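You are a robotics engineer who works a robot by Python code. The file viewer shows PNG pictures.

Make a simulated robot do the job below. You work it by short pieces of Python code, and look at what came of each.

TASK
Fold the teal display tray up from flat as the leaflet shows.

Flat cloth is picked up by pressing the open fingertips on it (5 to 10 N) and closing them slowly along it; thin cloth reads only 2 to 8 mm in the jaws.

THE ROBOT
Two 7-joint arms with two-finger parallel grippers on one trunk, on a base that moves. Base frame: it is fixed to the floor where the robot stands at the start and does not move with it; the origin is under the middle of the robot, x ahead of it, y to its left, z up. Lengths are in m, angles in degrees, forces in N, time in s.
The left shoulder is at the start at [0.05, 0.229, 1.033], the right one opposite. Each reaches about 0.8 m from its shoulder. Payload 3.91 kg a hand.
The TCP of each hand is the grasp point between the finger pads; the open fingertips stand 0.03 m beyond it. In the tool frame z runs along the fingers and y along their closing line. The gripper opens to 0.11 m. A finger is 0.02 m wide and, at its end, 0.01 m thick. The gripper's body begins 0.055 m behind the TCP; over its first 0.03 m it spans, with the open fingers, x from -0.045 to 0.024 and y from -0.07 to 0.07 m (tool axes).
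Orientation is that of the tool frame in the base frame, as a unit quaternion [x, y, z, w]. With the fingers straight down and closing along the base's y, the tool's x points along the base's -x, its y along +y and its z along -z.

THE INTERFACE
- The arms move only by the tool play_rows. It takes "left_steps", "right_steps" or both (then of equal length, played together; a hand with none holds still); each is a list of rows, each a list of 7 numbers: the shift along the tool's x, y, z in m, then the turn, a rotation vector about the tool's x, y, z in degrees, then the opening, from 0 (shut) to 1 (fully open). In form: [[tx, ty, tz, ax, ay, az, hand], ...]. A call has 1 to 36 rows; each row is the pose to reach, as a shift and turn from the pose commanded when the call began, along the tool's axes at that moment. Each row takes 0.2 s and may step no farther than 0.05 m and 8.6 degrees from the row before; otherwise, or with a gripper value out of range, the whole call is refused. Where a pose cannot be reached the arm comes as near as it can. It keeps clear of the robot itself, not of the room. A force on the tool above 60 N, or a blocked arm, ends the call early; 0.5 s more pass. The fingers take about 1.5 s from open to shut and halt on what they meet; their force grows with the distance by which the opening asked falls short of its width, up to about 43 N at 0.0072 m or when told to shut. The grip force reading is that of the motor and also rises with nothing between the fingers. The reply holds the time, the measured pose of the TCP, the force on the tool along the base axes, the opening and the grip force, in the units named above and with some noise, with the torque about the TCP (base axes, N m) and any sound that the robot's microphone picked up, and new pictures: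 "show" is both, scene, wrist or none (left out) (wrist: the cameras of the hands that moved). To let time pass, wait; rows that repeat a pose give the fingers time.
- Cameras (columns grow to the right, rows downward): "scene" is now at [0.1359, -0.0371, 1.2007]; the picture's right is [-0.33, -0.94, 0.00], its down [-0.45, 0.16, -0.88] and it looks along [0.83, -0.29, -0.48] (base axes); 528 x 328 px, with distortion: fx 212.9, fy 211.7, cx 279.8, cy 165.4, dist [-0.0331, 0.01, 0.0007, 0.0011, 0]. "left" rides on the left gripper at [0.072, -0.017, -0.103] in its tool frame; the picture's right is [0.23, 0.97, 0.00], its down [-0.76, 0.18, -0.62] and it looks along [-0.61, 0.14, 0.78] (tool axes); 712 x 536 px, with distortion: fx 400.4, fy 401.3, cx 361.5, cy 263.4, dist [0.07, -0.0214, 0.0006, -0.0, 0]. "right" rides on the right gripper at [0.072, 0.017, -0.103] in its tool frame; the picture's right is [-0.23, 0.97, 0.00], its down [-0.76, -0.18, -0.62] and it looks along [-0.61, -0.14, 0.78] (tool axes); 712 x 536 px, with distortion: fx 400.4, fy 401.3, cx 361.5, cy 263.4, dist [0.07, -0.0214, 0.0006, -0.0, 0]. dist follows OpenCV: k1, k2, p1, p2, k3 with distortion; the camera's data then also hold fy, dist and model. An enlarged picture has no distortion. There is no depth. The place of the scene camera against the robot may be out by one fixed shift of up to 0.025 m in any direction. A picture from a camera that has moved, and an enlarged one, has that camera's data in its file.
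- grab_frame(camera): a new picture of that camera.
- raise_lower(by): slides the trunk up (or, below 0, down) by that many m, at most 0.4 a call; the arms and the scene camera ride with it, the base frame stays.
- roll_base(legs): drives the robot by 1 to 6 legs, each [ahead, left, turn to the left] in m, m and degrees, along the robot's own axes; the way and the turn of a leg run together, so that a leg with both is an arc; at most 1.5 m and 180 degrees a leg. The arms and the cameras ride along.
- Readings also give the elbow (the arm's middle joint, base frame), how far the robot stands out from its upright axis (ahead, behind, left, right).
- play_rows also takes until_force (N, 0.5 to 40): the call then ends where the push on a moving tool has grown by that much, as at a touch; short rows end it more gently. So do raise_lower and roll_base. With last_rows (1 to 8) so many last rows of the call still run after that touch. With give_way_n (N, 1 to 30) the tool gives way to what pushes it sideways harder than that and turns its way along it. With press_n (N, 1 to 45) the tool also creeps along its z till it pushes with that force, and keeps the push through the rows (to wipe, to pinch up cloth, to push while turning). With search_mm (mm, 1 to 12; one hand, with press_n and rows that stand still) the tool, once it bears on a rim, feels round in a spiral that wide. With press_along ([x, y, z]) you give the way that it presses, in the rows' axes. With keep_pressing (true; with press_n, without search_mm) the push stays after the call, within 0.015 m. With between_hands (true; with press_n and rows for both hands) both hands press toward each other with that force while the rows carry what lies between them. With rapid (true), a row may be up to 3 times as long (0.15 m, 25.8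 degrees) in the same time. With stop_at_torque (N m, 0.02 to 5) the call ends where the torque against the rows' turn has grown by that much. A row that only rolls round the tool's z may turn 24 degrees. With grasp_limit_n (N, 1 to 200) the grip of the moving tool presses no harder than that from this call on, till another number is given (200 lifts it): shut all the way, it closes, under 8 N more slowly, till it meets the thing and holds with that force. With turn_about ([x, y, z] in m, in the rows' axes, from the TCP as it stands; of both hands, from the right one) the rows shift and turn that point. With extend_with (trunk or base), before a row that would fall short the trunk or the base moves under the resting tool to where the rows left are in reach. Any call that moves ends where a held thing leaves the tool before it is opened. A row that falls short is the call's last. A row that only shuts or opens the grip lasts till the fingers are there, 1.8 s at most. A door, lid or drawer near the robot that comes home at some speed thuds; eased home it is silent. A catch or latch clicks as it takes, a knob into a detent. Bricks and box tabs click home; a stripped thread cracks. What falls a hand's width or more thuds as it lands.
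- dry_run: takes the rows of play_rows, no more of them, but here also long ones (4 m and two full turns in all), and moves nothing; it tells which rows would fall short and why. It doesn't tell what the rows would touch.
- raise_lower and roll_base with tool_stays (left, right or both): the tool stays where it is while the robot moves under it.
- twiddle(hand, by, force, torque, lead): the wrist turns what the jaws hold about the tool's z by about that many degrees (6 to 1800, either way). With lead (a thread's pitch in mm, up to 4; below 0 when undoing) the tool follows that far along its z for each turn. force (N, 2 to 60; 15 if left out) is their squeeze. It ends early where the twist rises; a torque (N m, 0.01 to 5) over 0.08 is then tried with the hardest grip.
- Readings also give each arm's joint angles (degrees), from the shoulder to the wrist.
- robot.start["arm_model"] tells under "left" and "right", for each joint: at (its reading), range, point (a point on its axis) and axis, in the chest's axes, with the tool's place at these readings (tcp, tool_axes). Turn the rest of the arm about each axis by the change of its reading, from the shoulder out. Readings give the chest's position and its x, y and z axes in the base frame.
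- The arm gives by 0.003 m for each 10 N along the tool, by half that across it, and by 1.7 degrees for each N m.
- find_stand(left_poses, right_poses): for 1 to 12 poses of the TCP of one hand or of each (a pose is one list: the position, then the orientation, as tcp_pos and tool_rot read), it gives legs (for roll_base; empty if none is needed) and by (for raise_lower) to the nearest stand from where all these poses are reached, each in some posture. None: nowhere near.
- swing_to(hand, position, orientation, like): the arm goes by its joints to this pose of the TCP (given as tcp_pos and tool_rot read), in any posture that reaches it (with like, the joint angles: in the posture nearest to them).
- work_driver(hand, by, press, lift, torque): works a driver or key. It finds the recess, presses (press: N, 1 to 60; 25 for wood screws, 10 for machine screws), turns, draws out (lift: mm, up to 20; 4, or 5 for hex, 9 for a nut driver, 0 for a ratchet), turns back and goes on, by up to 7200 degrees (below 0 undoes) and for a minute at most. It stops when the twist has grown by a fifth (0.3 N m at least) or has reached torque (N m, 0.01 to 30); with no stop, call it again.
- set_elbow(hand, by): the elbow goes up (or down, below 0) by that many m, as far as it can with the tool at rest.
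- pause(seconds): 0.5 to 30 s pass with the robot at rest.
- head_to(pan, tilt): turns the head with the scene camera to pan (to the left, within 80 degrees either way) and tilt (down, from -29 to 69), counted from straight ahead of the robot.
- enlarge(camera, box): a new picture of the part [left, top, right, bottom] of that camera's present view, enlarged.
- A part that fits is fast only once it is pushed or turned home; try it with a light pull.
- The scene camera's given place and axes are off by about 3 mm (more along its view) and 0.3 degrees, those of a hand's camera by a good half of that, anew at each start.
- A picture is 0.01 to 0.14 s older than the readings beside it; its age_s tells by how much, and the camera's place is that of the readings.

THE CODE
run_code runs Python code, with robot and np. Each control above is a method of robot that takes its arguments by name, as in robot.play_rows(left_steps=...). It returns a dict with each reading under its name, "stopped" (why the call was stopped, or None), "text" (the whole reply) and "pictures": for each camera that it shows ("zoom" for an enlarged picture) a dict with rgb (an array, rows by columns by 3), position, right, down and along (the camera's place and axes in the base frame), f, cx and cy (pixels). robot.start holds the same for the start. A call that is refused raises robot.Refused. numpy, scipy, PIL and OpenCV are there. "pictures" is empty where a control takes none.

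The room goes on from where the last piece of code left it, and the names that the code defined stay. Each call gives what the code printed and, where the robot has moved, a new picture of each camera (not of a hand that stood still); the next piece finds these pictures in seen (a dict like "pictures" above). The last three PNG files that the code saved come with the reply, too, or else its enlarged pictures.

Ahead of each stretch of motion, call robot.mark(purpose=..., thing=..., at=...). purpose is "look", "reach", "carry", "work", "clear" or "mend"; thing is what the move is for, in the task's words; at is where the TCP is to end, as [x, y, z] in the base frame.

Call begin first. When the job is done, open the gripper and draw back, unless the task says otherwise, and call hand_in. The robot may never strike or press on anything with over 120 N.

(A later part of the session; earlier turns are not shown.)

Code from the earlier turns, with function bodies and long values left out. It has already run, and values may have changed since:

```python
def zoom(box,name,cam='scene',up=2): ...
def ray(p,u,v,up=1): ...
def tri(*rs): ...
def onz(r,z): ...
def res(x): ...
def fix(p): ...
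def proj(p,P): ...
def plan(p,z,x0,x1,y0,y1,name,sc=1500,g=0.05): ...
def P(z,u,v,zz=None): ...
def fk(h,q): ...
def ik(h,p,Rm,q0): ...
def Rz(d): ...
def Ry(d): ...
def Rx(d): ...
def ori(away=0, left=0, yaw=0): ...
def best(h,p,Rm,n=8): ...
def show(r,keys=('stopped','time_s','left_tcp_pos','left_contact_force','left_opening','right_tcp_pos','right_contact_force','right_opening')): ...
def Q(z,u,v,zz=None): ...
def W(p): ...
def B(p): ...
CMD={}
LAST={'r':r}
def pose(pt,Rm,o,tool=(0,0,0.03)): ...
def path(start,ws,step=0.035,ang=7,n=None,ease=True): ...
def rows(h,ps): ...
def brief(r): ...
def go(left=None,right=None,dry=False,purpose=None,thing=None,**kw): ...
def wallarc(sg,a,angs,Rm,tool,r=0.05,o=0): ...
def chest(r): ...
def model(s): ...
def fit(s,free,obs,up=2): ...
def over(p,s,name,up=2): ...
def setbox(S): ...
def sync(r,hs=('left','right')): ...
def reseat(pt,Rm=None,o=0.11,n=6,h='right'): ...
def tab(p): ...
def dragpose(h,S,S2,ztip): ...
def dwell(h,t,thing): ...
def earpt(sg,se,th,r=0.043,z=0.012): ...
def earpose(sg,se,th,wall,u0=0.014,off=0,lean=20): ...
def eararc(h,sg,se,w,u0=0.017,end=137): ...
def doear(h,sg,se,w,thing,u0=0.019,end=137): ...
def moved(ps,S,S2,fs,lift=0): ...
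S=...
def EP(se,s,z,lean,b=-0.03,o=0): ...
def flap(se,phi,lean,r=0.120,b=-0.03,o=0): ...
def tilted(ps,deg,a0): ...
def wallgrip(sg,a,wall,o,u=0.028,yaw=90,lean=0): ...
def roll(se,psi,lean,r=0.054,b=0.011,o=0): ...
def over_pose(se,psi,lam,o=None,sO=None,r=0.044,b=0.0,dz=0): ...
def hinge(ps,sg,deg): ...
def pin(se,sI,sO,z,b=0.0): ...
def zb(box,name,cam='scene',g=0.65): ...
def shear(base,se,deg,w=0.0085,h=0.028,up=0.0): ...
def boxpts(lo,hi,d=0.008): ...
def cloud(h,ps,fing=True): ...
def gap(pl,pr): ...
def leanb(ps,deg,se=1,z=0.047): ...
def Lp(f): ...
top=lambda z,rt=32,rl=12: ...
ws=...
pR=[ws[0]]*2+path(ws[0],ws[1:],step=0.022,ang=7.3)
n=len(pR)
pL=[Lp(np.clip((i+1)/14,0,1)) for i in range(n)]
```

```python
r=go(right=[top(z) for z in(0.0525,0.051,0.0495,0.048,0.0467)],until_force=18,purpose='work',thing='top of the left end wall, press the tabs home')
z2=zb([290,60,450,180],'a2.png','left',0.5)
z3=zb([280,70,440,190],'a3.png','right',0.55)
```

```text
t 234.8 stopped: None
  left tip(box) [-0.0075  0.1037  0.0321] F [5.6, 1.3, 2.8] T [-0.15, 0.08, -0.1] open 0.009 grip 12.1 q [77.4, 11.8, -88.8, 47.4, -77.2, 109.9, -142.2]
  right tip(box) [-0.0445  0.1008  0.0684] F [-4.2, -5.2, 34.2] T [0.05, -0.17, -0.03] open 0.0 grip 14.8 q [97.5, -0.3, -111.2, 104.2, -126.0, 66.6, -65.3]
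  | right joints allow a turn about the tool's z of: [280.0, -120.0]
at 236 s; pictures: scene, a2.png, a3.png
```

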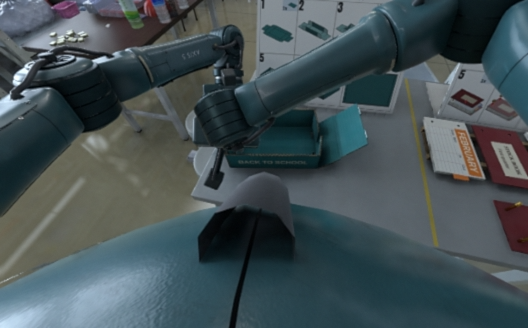

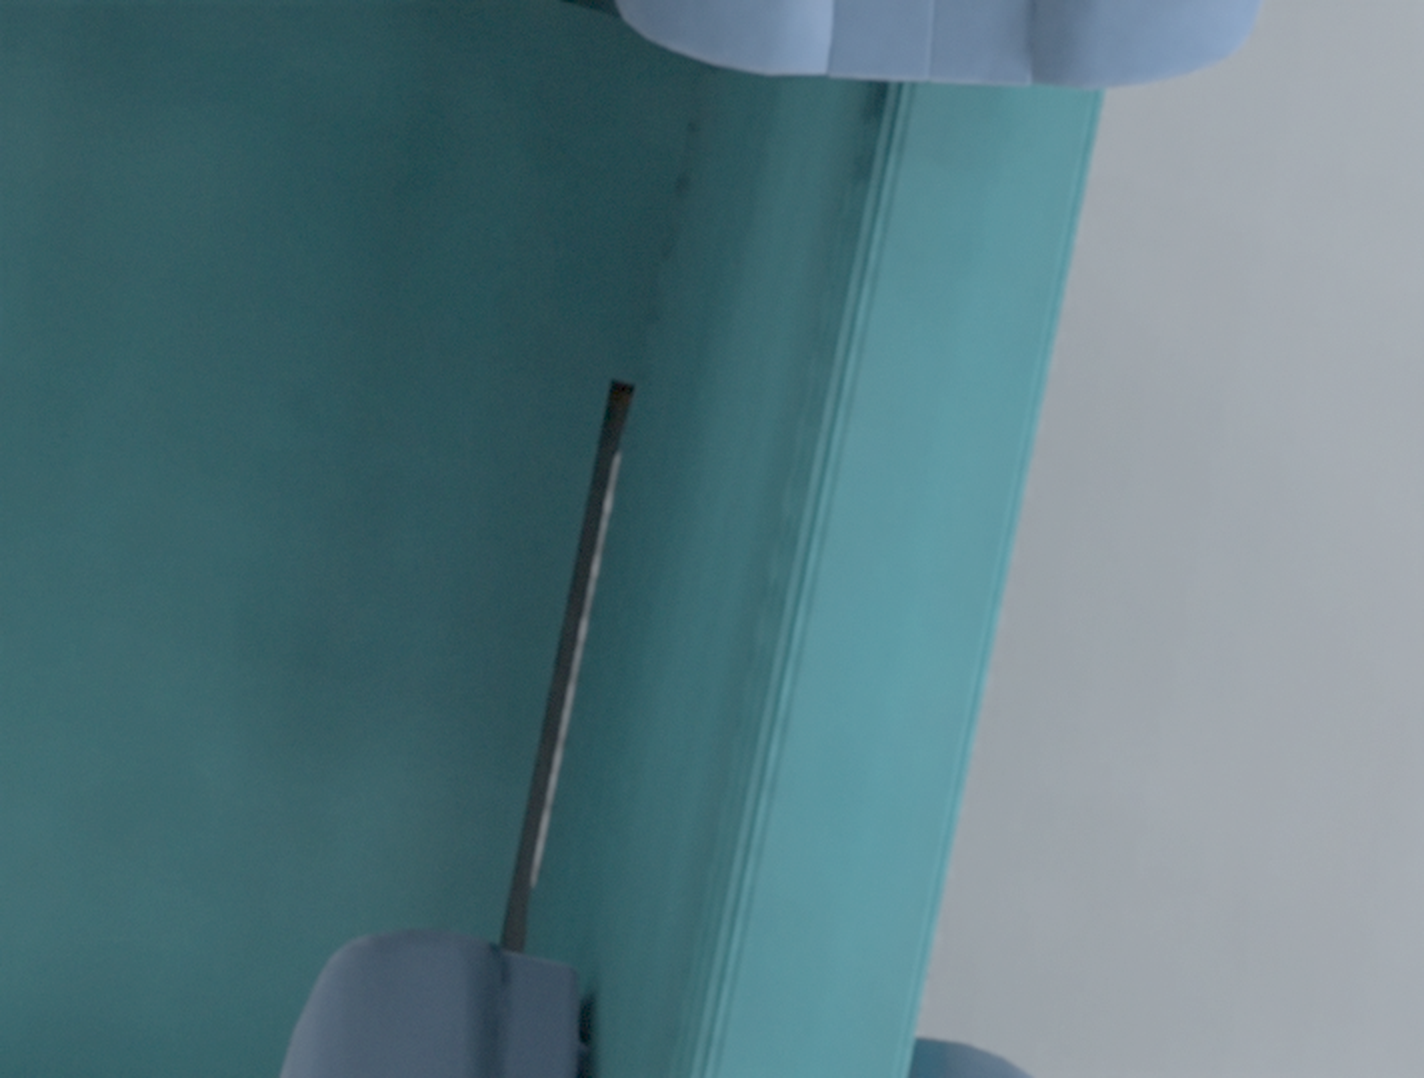

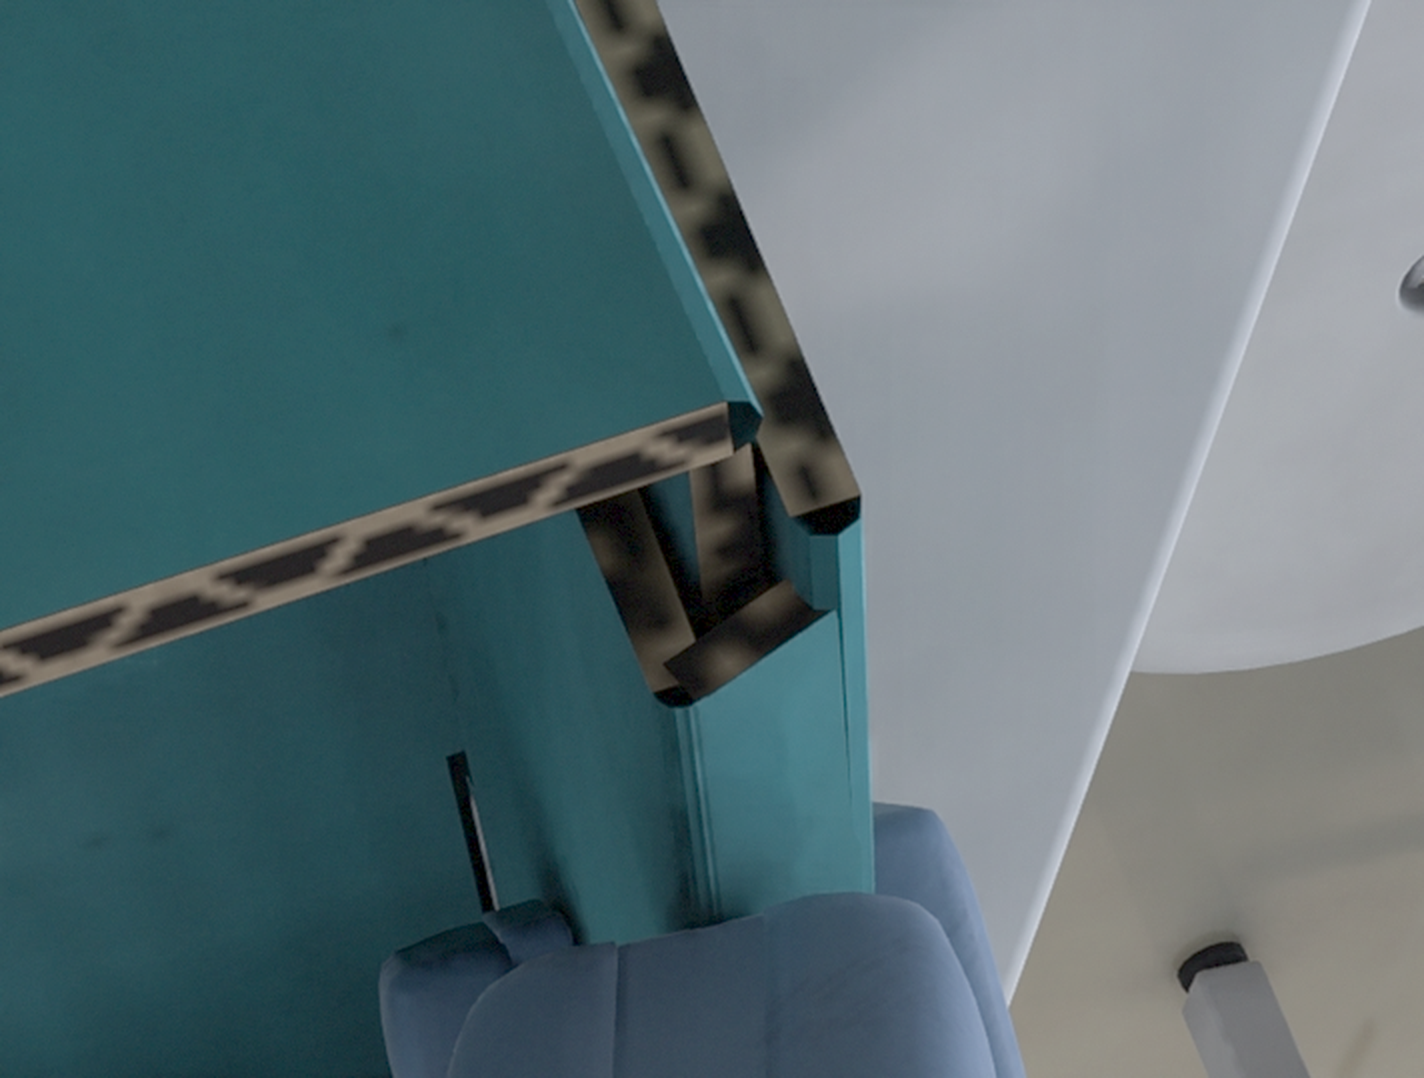

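```python
r=go(left=[CMD['left'][:2]+(0.0122,)]*3,purpose='work',thing='left inner wall, let the tabs drop')
z2=zb([290,60,450,180],'a2.png','left',0.5)
z3=zb([280,70,440,190],'a3.png','right',0.55)
```

```text
t 236.8 stopped: None
  left tip(box) [-0.0105  0.1034  0.0307] F [-0.2, 1.8, -2.5] T [0.0, -0.02, -0.01] open 0.0126 grip 0.8 q [77.2, 11.8, -88.9, 47.6, -77.0, 110.1, -142.0]
  right tip(box) [-0.0441  0.101   0.0653] F [-3.0, -3.1, 27.3] T [0.09, -0.15, 0.03] open 0.0 grip 14.3 q [97.3, -0.4, -111.4, 104.0, -126.2, 66.4, -65.3]
  | left joints allow a turn about the tool's z of: [30.0, -320.0]
  | heard: click, click
at 237 s; pictures: scene, left, a2.png, a3.png
```

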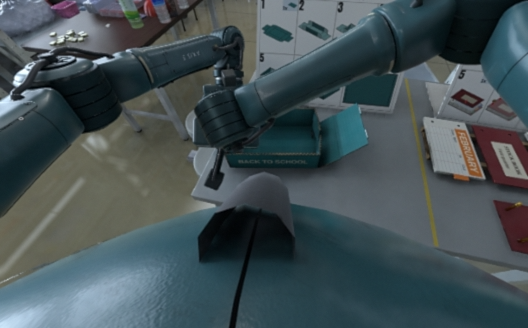

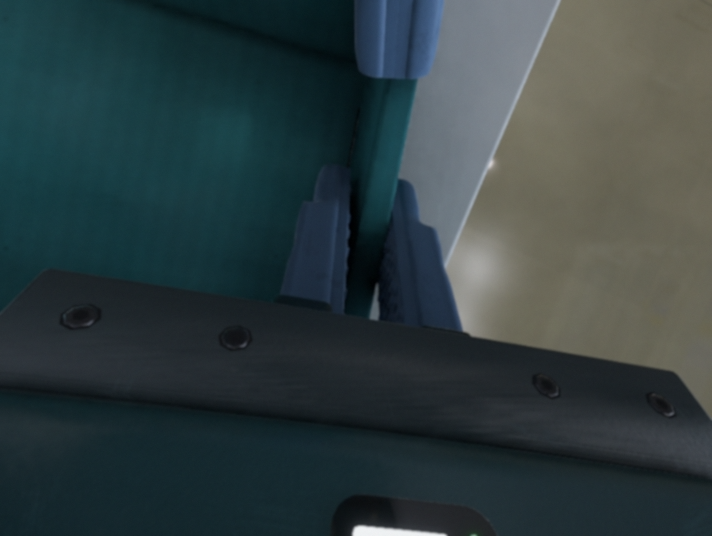

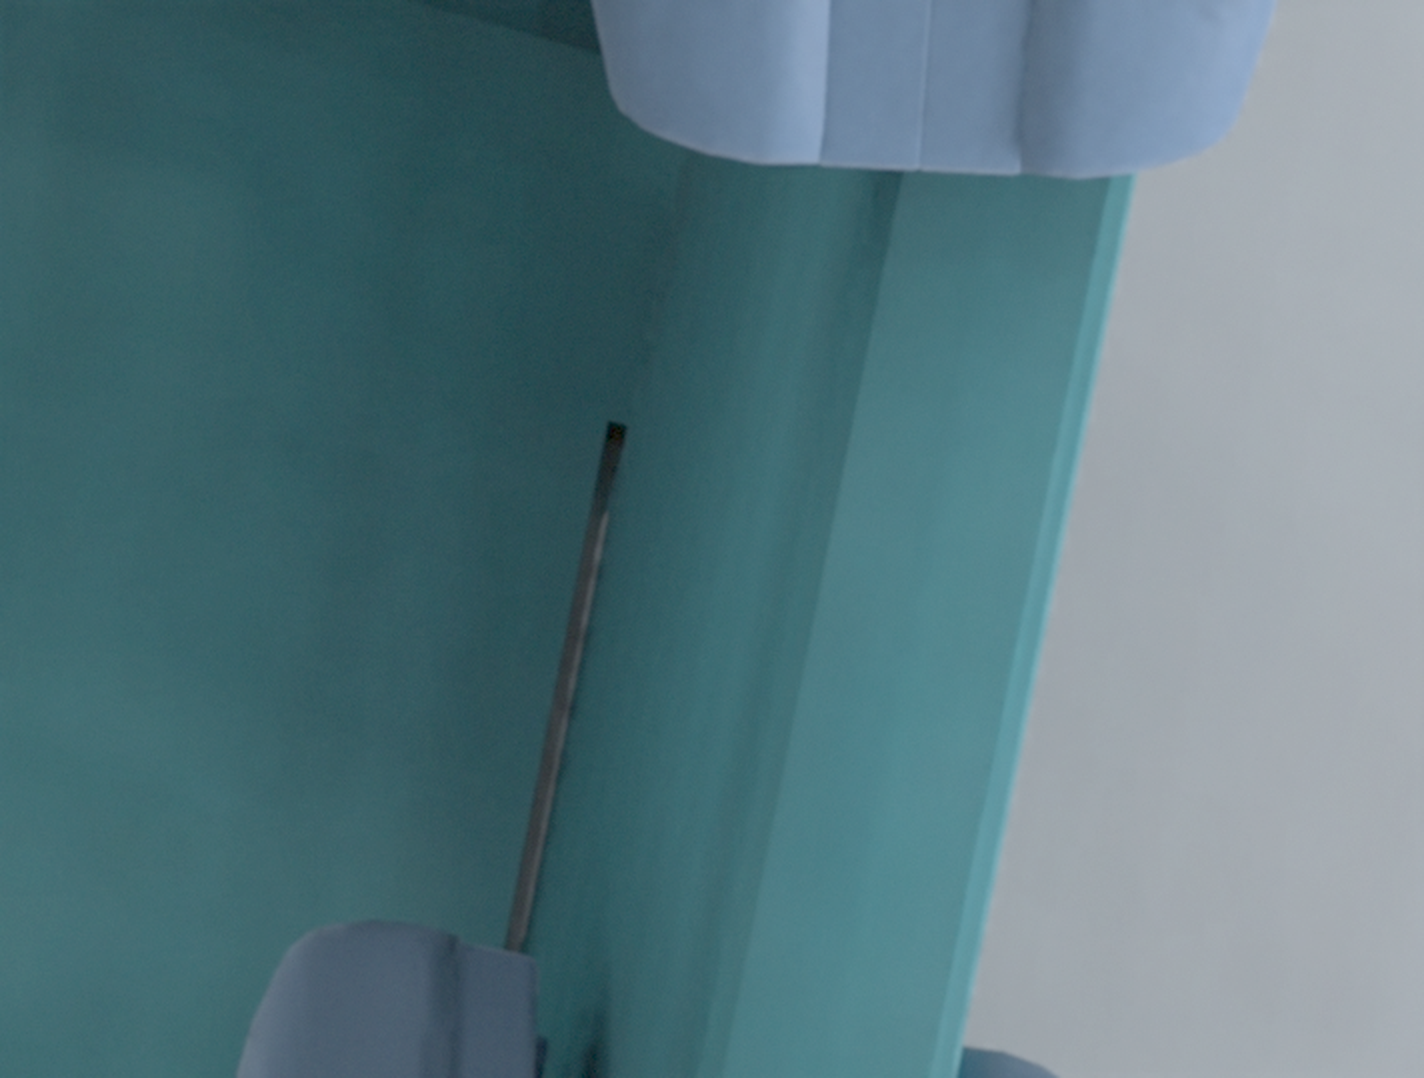

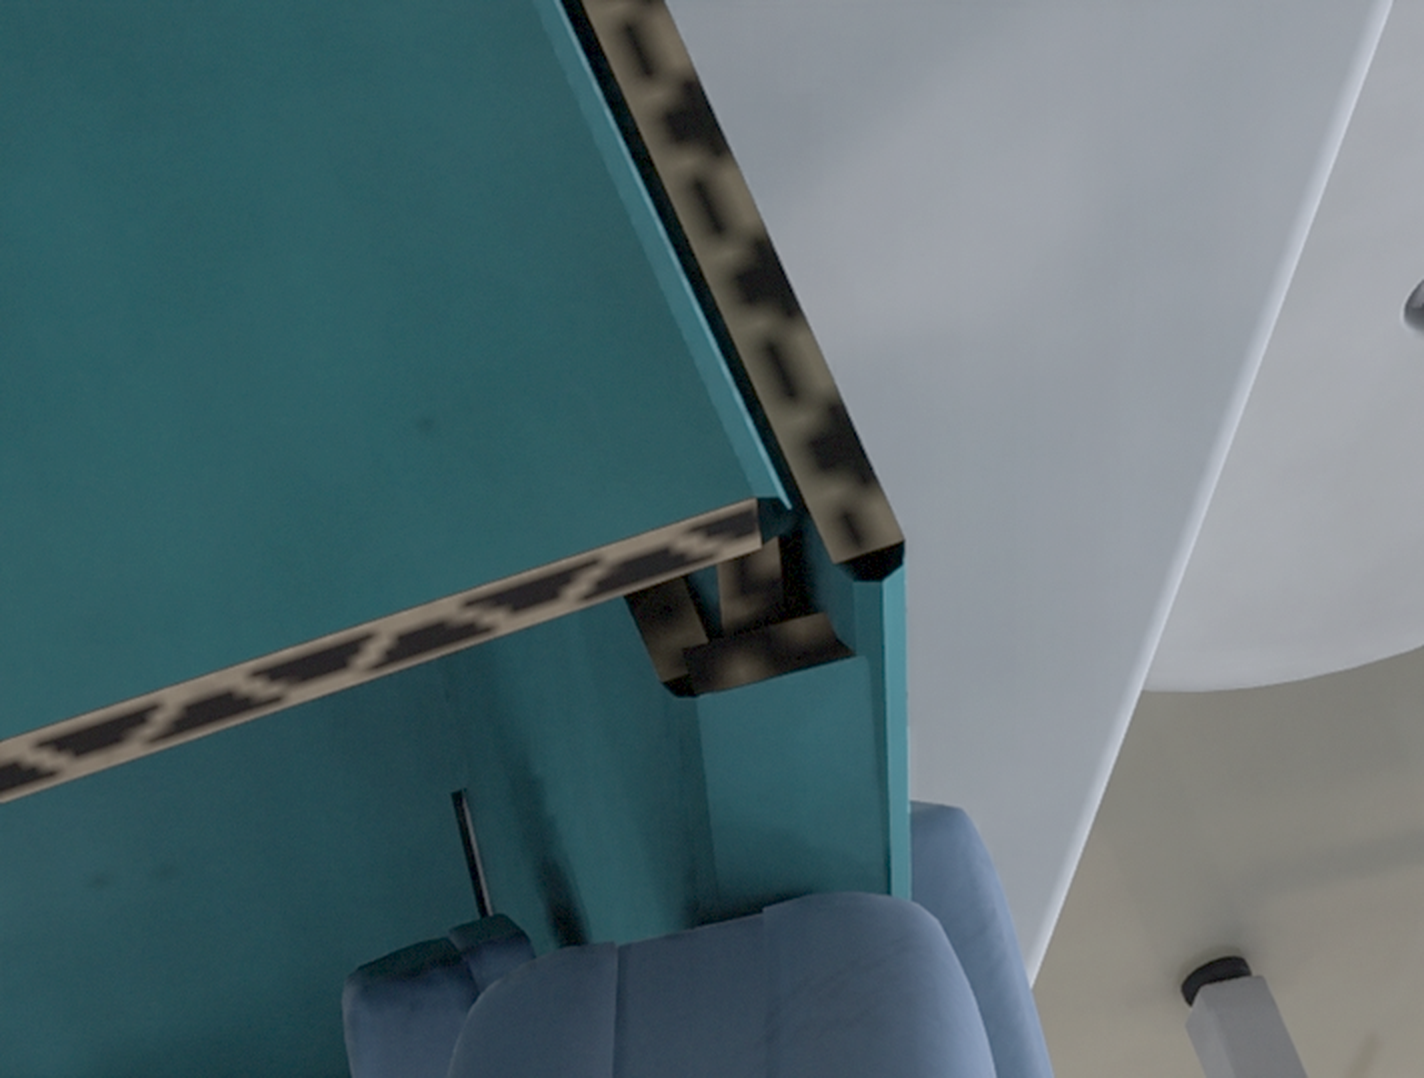

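```python
S.update(L=90,tL=90,iL=90,eNL=90,eFL=90,N=88,F=88,eNR=85,eFR=85)
zW=zb([260,80,390,180],'w.png');over(zW,S,'w.png')
```

```text
at 237 s; pictures: w.png
```

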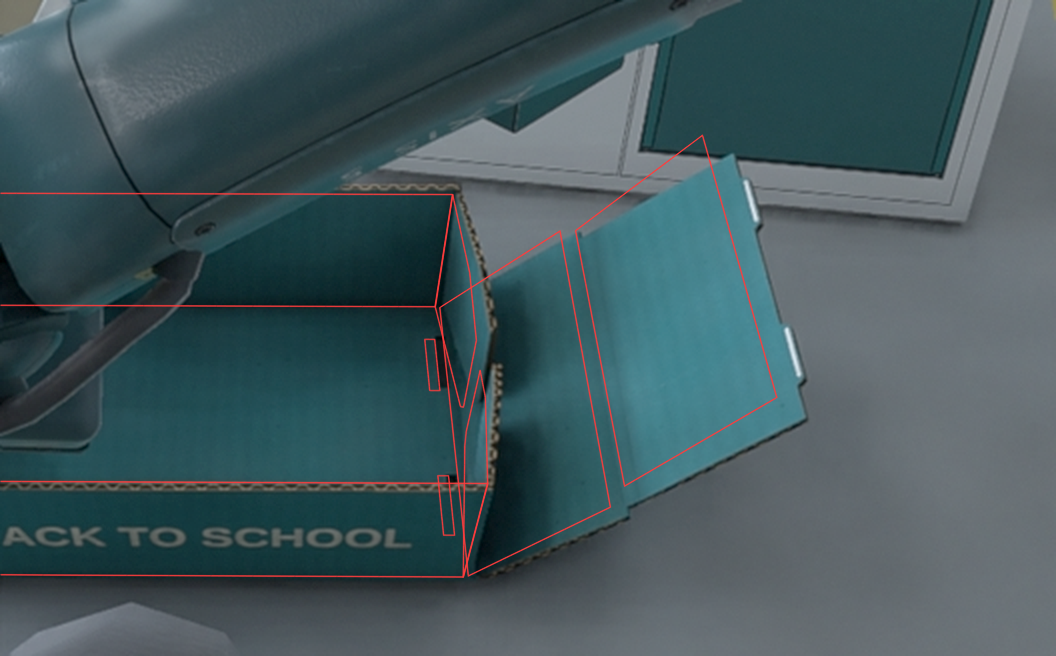

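```python
S=fit(S,['x','y','F','N','R','iR'],[(zW,{'slotFRoo':(441,336),'slotNRio':(457,476),'wallFR':(458,191),'innerNR':(805,417),'innerFR':(733,154),'end1NR':(628,514),'wallNL-wallNR':(300,483)})])
setbox(S)
sync(LAST['r'],['right']);c=CMD['right']
CMD['right']=(c[0]-[0,0,0.004],c[1],0)
ws=[top(0.085),pose((-0.055,0.01,0.115),ori(-22,-15),0),pose((-0.02,-0.15,0.122),ori(-5,-26),0),EP(-1,-0.118,0.102,33,b=-0.004),EP(-1,-0.113,0.072,35,b=0),flap(-1,34,35,r=0.121,b=0)]
pR=path(CMD['right'],ws,step=0.028)
print(len(pR),[round(float(gap(CMD['left'],b_)),3) for b_ in pR[:7]])
d=robot.dry_run(right_steps=rows('right',pR));print(d['text'])
if 'every row' in d['text']: r=go(right=pR,purpose='reach',thing='right end wall of the tray')
z2=zb([290,0,490,150],'a2.png','left',0.5)
zW=zb([190,80,390,204],'w.png');over(zW,S,'w.png')
```

```text
{'x': 0.8184, 'y': -0.2029, 'F': 86.5866, 'N': 87.1078, 'R': 38.9667, 'iR': 2.1293} rms mm 0.48
18 [0.034, 0.026, 0.024, 0.028, 0.035, 0.039, 0.051]
every row is in reach
t 240.7 stopped: None
  left tip(box) [-0.0084  0.1065  0.0297] F [-0.2, -0.5, 0.2] T [0.01, -0.02, 0.0] open 0.0122 grip 0.1 q [77.5, 11.9, -88.8, 47.8, -76.8, 110.3, -141.7]
  right tip(box) [ 0.0008 -0.2175  0.0587] F [1.2, 0.6, 0.1] T [-0.02, -0.03, 0.02] open 0.0 grip 14.8 q [86.6, 57.9, -100.4, 92.2, -59.8, 60.9, -157.2]
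  | right joints allow a turn about the tool's z of: [350.0, -10.0]
at 241 s; pictures: scene, right, a2.png, w.png
```

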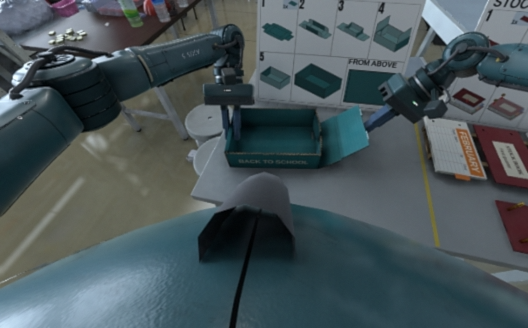

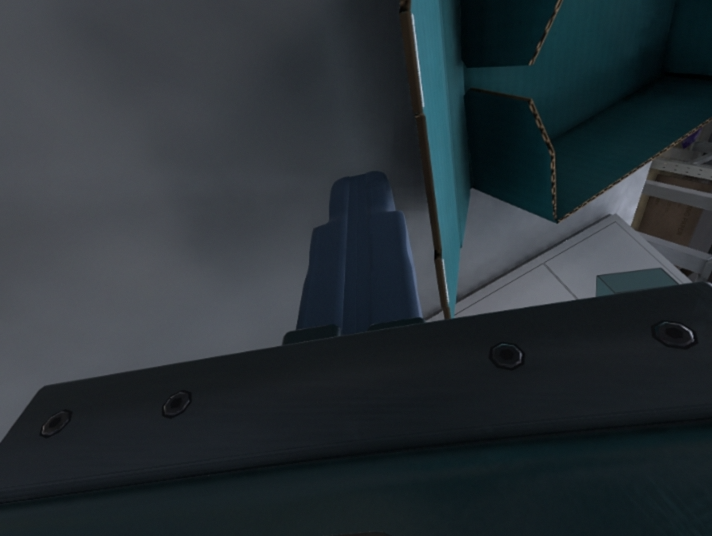

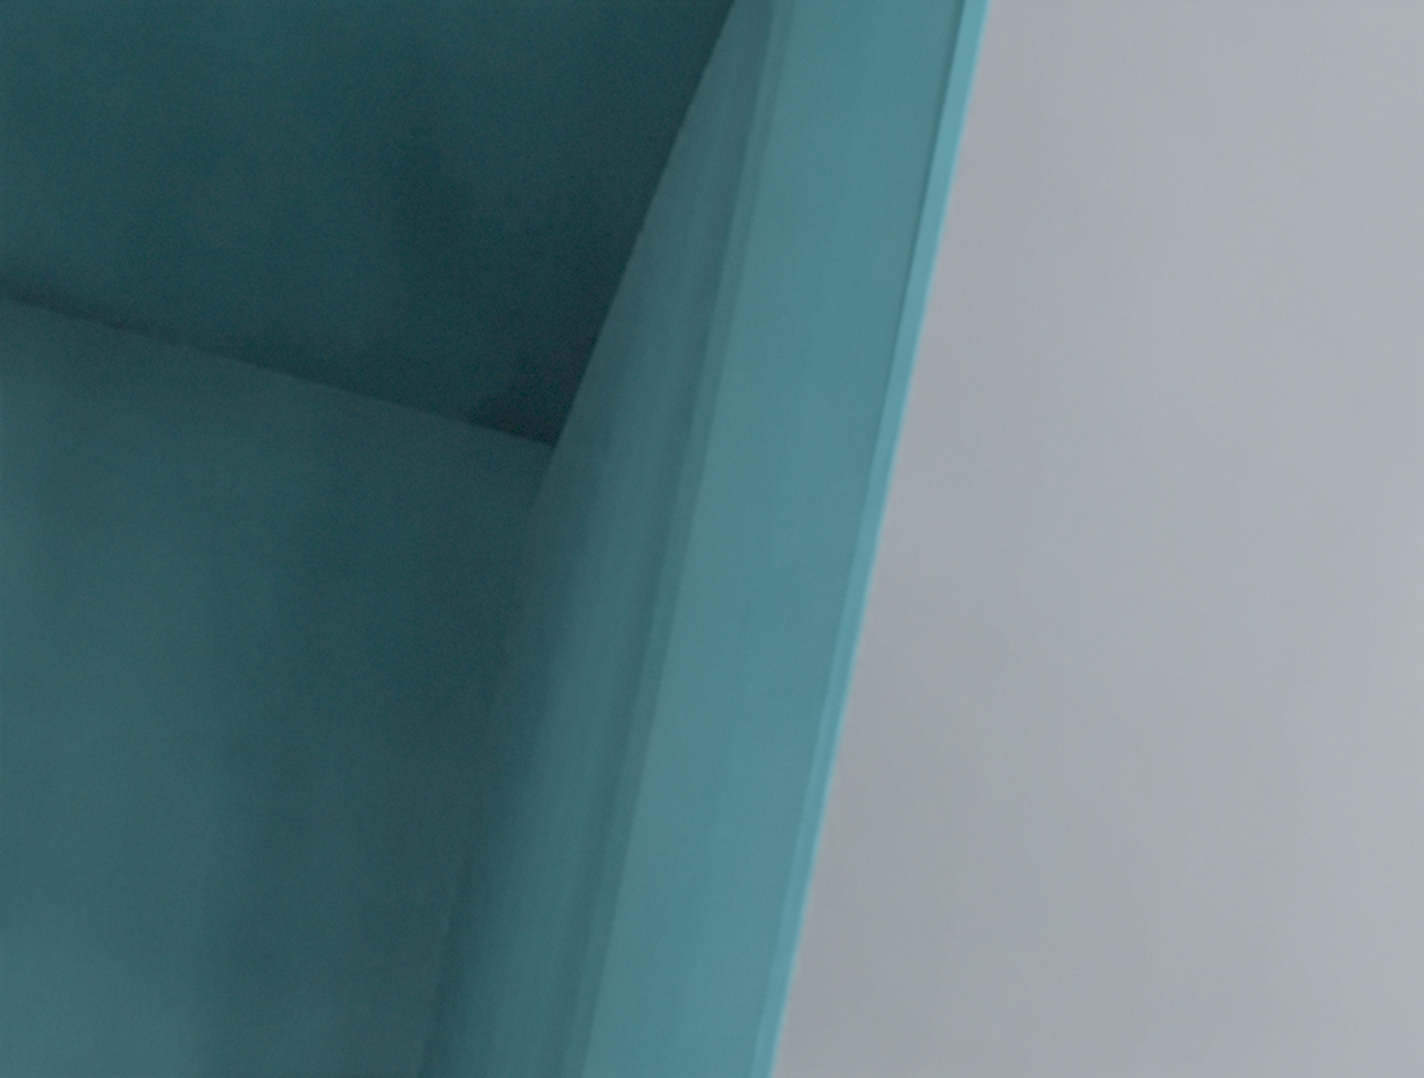

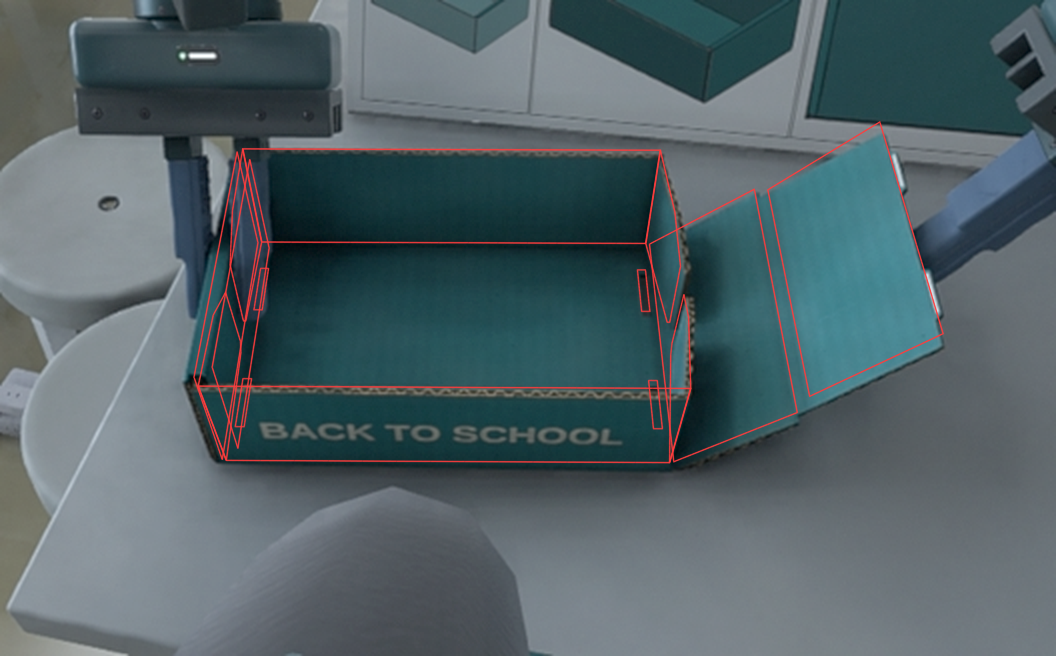

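```python
sync(LAST['r'],['left','right']);CMD['right']=(CMD['right'][0],pR[-1][1],0)
c=CMD['left'][:2]+(0.024,)
ws=[pose((0.004,0.106,0.078),ori(22,2),0.024),pose((0.003,0.068,0.076),ori(9,5),0.006),pose((0,0.057,0.045),ori(2,6),0),pose((0,0.056,0.005),ori(0,6),0)]
pL=[c]+path(c,ws,step=0.02)
d=robot.dry_run(left_steps=rows('left',pL));print(len(pL),d['text'])
if 'every row' in d['text']:
    r=go(left=pL,grasp_limit_n=200,purpose='reach',thing='floor of the tray, to hold it down')
    r=go(left=[CMD['left']]*3,press_n=22,keep_pressing=True,purpose='work',thing='floor of the tray, to hold it down')
zW=zb([190,80,390,204],'w.png');over(zW,S,'w.png')
z1=zb([290,95,380,175],'a1.png')
```

```text
10 every row is in reach
t 243.4 stopped: None
  left tip(box) [0.0002 0.0553 0.0045] F [-1.1, -0.1, 0.9] T [0.0, -0.01, -0.02] open 0.0001 grip 30.3 q [79.3, 26.0, -94.0, 89.3, -97.0, 75.8, -116.3]
  right tip(box) [ 0.0006 -0.2177  0.059 ] F [-0.6, 0.3, 0.0] T [0.01, 0.03, -0.01] open 0.0 grip 14.6 q [86.4, 57.9, -100.5, 92.2, -59.8, 60.7, -157.3]
  | left joints allow a turn about the tool's z of: [50.0, -290.0]
t 244.2 stopped: None
  left tip(box) [ 0.0009  0.0555 -0.0013] F [-3.1, 5.1, 19.4] T [0.22, 0.1, 0.0] open 0.0001 grip 30.2 q [78.6, 25.5, -94.3, 88.4, -97.6, 75.2, -116.5]
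  right tip(box) [-0.0003 -0.2167  0.0592] F [-0.4, 0.2, -0.6] T [-0.01, 0.04, 0.03] open 0.0 grip 14.7 q [86.3, 57.8, -100.5, 92.1, -59.9, 60.7, -157.3]
  | left joints allow a turn about the tool's z of: [50.0, -290.0]
at 244 s; pictures: scene, left, w.png, a1.png
```

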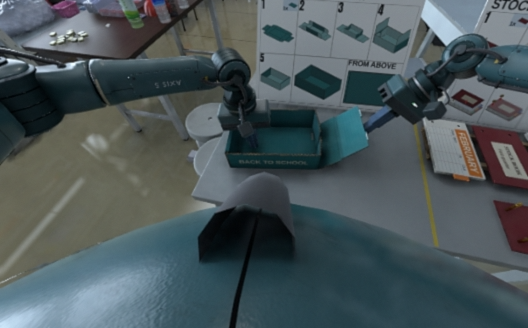

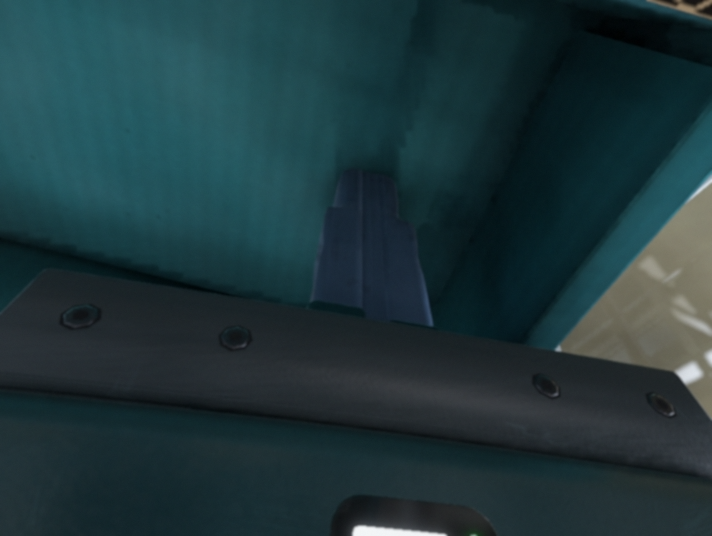

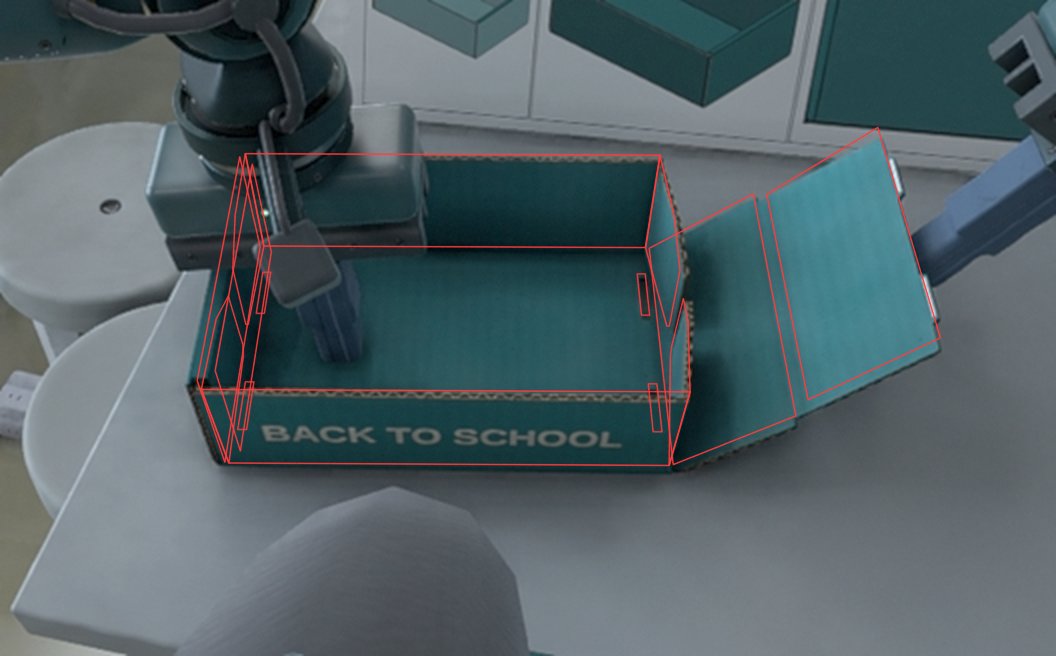

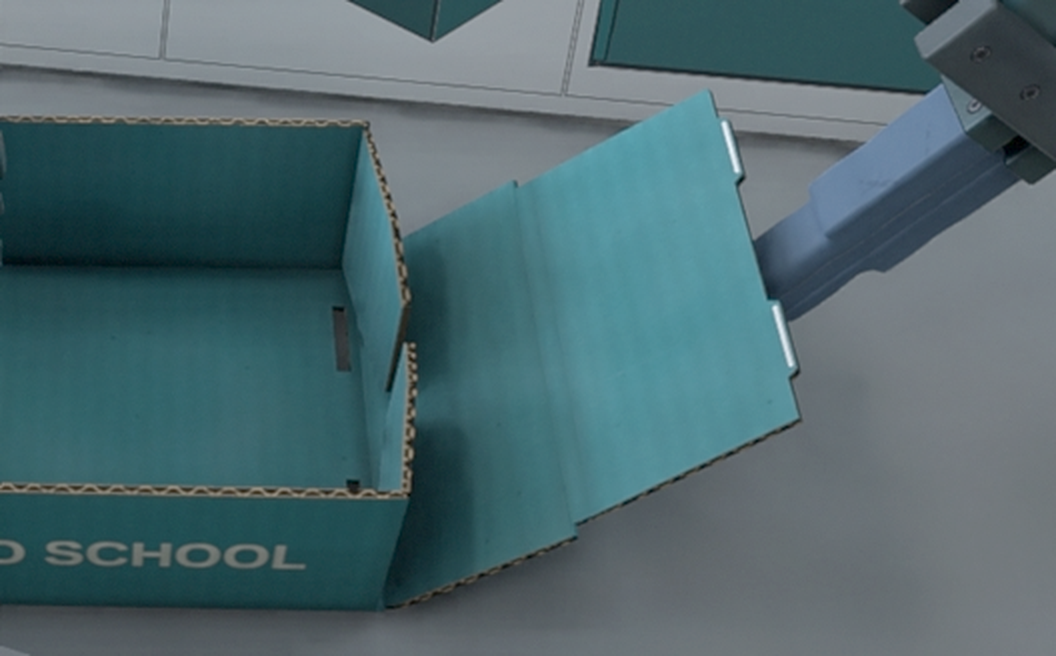

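```python
S.update(x=0.8174,y=-0.2020);setbox(S)
pR=path(CMD['right'],[flap(-1,p,l,r=rr,b=0) for p,l,rr in[(45,35,0.121),(58,33,0.120)]],step=0.005,ease=False)
r=go(right=pR,until_force=3,purpose='work',thing='right end wall, fold up')
z1=zb([290,85,380,175],'a1.png');over(z1,dict(S,R=54,tR=4,iR=4),'a1.png')
```

```text
t 247.4 stopped: None
  left tip(box) [ 0.0022  0.0547 -0.0014] F [-2.5, 6.4, 21.4] T [0.25, 0.13, -0.01] open 0.0001 grip 30.3 q [78.7, 25.4, -94.3, 88.3, -97.5, 75.4, -116.5]
  right tip(box) [-0.0017 -0.1781  0.0898] F [0.0, 0.3, -1.4] T [0.01, 0.02, 0.03] open 0.0 grip 15.1 q [90.6, 54.2, -99.9, 96.4, -63.3, 61.4, -146.7]
  | right joints allow a turn about the tool's z of: [340.0, -20.0]
at 247 s; pictures: scene, right, a1.png
```

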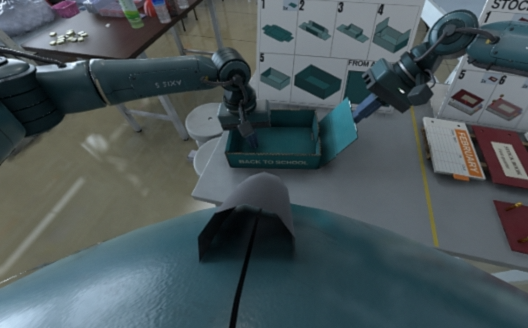

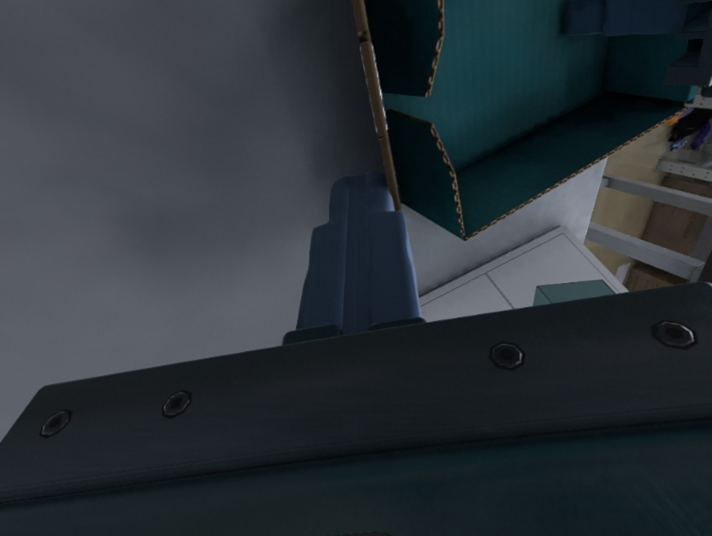

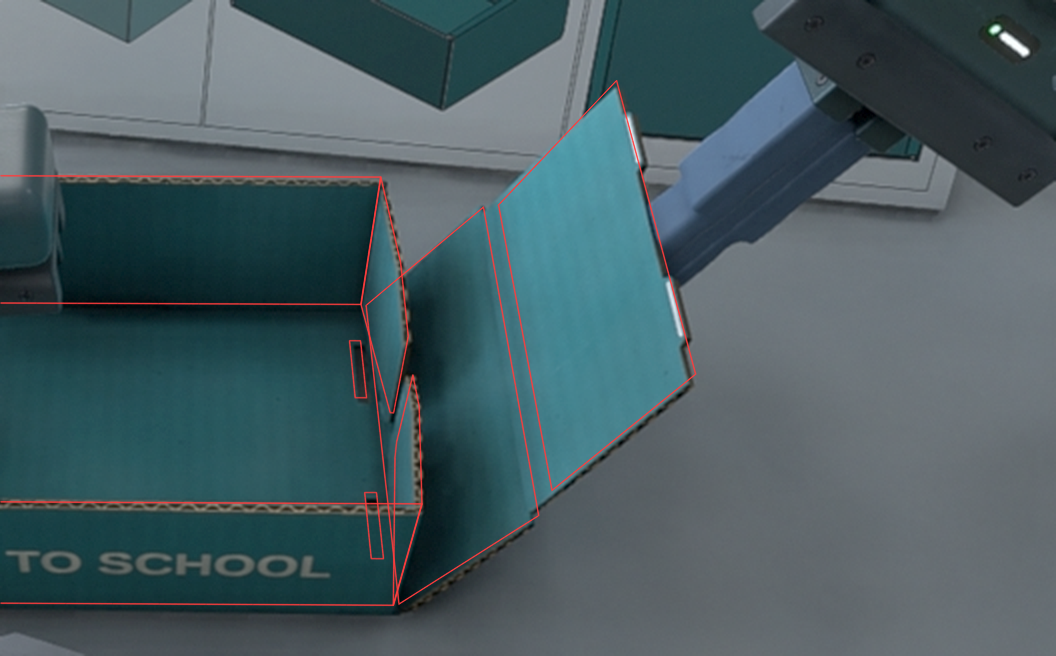

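```python
import inspect
print(CMD)
print(LAST['r']['text'])
zb([190,80,390,204],'a.png')
```

```text
{'left': (array([ 0.8298, -0.1464,  0.8266]), array([[-0.9848,  0.1728, -0.015 ],
       [ 0.1734,  0.9795, -0.1029],
       [-0.0031, -0.104 , -0.9946]]), np.float64(0.0)), 'right': (array([ 0.7835, -0.3941,  0.9218]), array([[-0.9848,  0.1456,  0.0946],
       [ 0.1736,  0.8259,  0.5364],
       [-0.    ,  0.5446, -0.8387]]), np.float64(0.0))}
time_s: 247.4
left_tcp_pos: [0.8295, -0.1455, 0.8324]
left_tool_rot: [0.088, 0.995, -0.05, -0.002]
left_contact_force: [-2.5, 6.4, 21.4]
left_still pressing with: 22
left_wrist_torque: [0.25, 0.13, -0.01]
left_opening: 0.0001
left_grasp_force: 30.3
left_joint angles: [78.7, 25.4, -94.3, 88.3, -97.5, 75.4, -116.5]
left_elbow: [0.7316, 0.1512, 1.0731]
right_tcp_pos: [0.7825, -0.3929, 0.9192]
right_tool_rot: [0.084, 0.957, 0.276, 0.016]
right_contact_force: [0.0, 0.3, -1.4]
right_wrist_torque: [0.01, 0.02, 0.03]
right_opening: 0.0
right_grasp_force: 15.1
right_joint angles: [90.6, 54.2, -99.9, 96.4, -63.3, 61.4, -146.7]
right_elbow: [0.5072, -0.6377, 1.1302]
right joints allow a turn about the tool's z of: [340.0, -20.0]
trunk travel left (down, up): [-0.351, 0.152]
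robot x, y, heading: [0.3467, -0.1298, -10.0]
stands out: [0.527, 0.295, 0.406, 0.535]
chest position: [0.3443, -0.1305, 1.1298]
chest axes: [[0.9852, -0.1716, 0.0021], [0.1716, 0.9852, -0.0002], [-0.002, 0.0005, 1.0]]
head pan, tilt: [0.1, 56.0]
at 247 s; pictures: a.png
```

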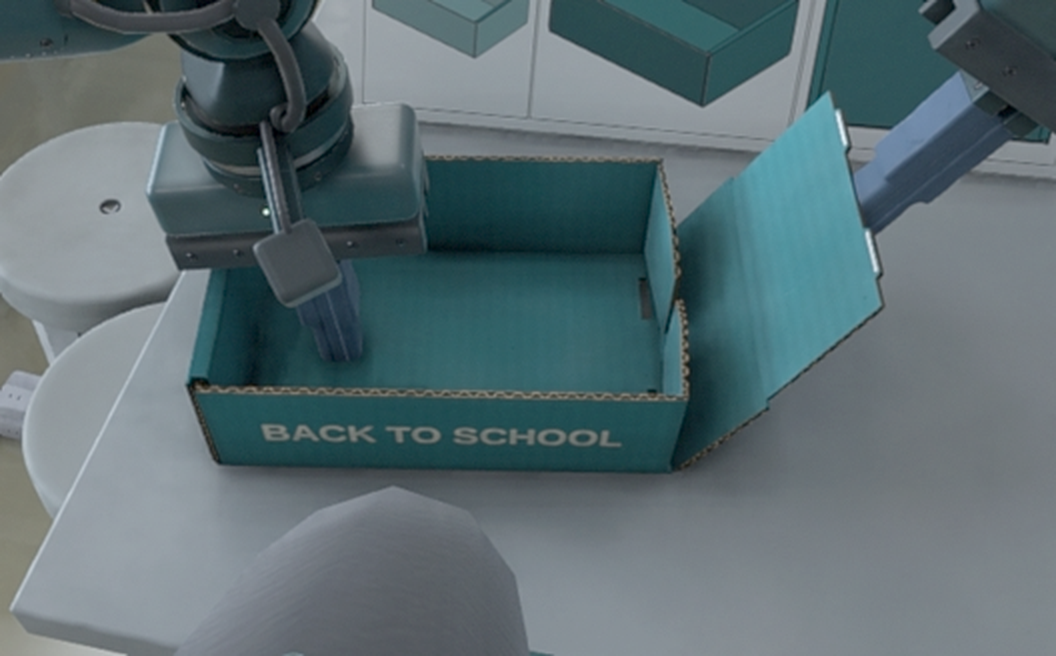

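```python
se=-1;h='right'
p1=path(CMD[h],[flap(se,78,29,r=.118,b=0),flap(se,90,26,r=.116,b=0),flap(se,100,23,r=.1145,b=0),roll(se,35,20,.053,b=0),roll(se,48,17,.052,b=0)],step=0.005,ease=False)
ws=[over_pose(se,56,14,0.03,r=.041),over_pose(se,63,12,0.06,r=.042),over_pose(se,80,10,0.065,r=.043),over_pose(se,97,8,sO=-.011),over_pose(se,115,5,sO=-.007),over_pose(se,133,2,sO=-.004)]
print(len(p1),[round(gap(CMD['left'],q),3) for q in p1[::4]+[p1[-1]]+ws+[pin(se,0.0095,-0.002,0.032)]])
for q in ws: print(B(q[0]),q[2])
go(right=p1,dry=True)
```

```text
24 [np.float64(0.158), np.float64(0.142), np.float64(0.124), np.float64(0.106), np.float64(0.088), np.float64(0.07), np.float64(0.059), np.float64(0.064), np.float64(0.064), np.float64(0.05), np.float64(0.039), np.float64(0.032), np.float64(0.027), np.float64(0.038)]
[ 0.     -0.0938  0.1191] 0.03
[ 0.     -0.1031  0.1124] 0.06
[-0.     -0.0978  0.0996] 0.065
[-0.     -0.0922  0.0876] 0.06053687428786077
[-0.     -0.09    0.0755] 0.05344992495517927
[ 0.     -0.0903  0.0645] 0.04346504664918852
dry 24 every row is in reach
at 247 s; pictures: scene
```

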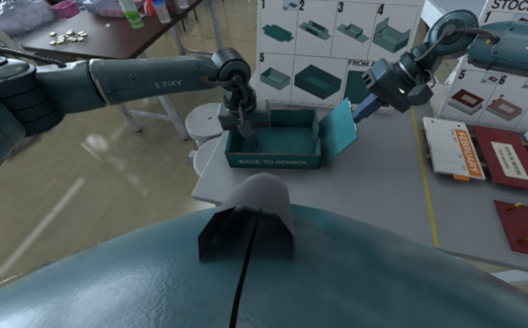

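```python
r=go(right=p1,purpose='work',thing='right end wall of the teal tray',until_force=5.5)
zb([250,70,390,180],'a.png')
```

```text
t 252.6 stopped: None
  left tip(box) [ 0.0024  0.0546 -0.0014] F [-1.5, 6.1, 22.9] T [0.19, 0.09, -0.02] open 0.0001 grip 30.5 q [78.8, 25.4, -94.3, 88.3, -97.5, 75.4, -116.5]
  right tip(box) [-0.0025 -0.0781  0.0919] F [0.3, -3.3, 0.6] T [-0.08, -0.02, -0.06] open 0.0 grip 15.0 q [99.5, 31.8, -107.1, 94.8, -73.2, 63.9, -121.9]
  | right joints allow a turn about the tool's z of: [320.0, -50.0]
at 253 s; pictures: scene, right, a.png
```

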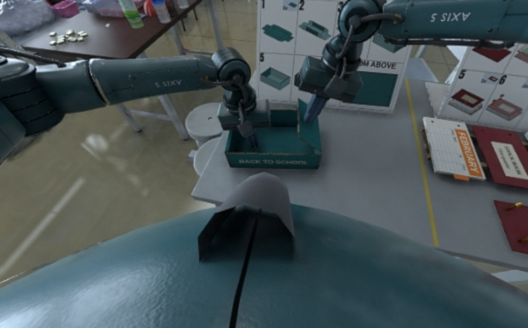

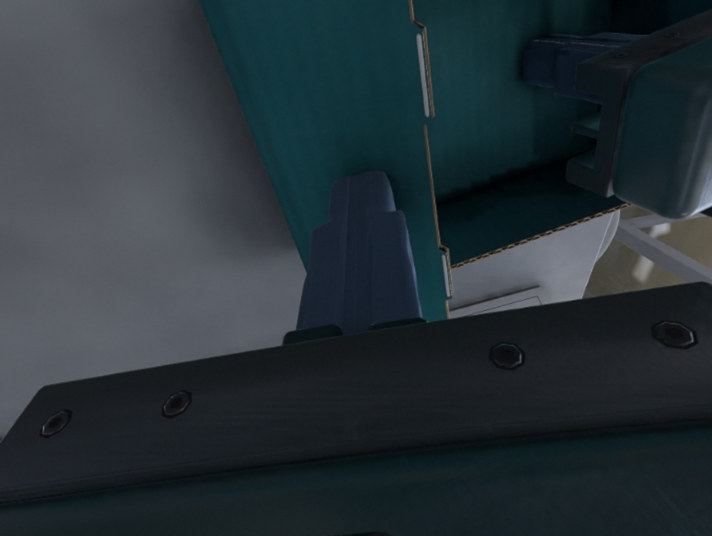

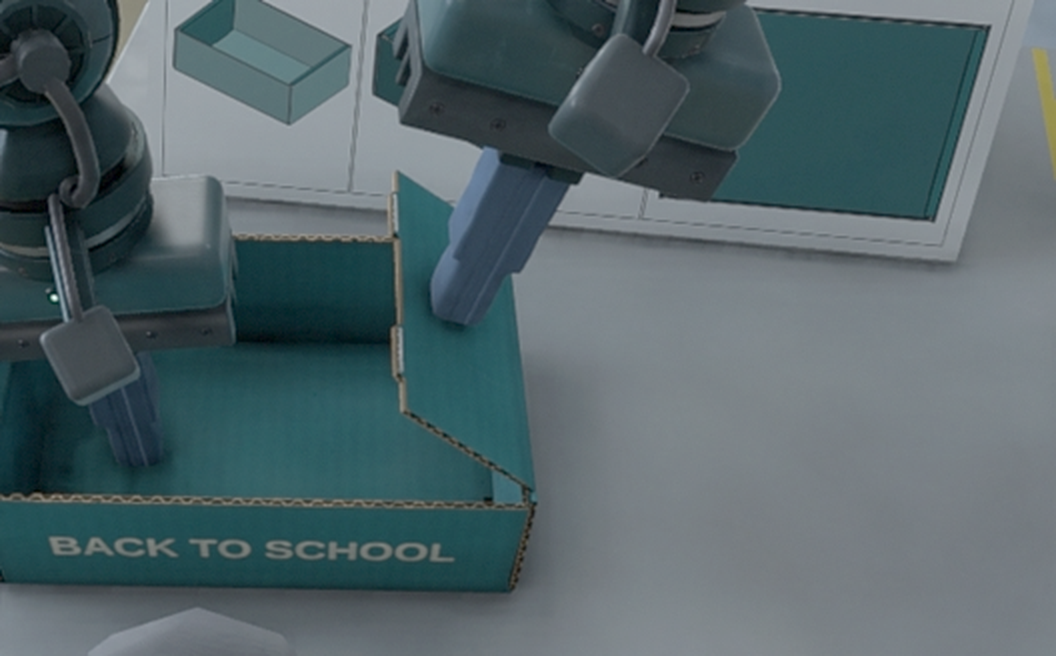

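```python
p2=path(CMD[h],ws[:2],n=7,ease=False)+path(ws[1],ws[2:4],step=0.005,ease=False)
print(len(p2))
r=go(right=p2,purpose='work',thing='right inner wall of the teal tray',until_force=7,grasp_limit_n=200)
zb([250,70,390,180],'a.png')
```

```text
13
t 255.8 stopped: None
  left tip(box) [ 0.0025  0.0544 -0.0014] F [-3.4, 5.7, 20.9] T [0.21, 0.11, 0.01] open 0.0001 grip 29.8 q [78.7, 25.4, -94.3, 88.3, -97.5, 75.3, -116.5]
  right tip(box) [-0.0016 -0.0881  0.0555] F [2.7, 1.0, 1.2] T [0.05, -0.06, -0.05] open 0.0605 grip 0.1 q [98.4, 26.9, -111.2, 92.6, -78.4, 66.5, -118.3]
  | right joints allow a turn about the tool's z of: [310.0, -50.0]
at 256 s; pictures: scene, right, a.png
```

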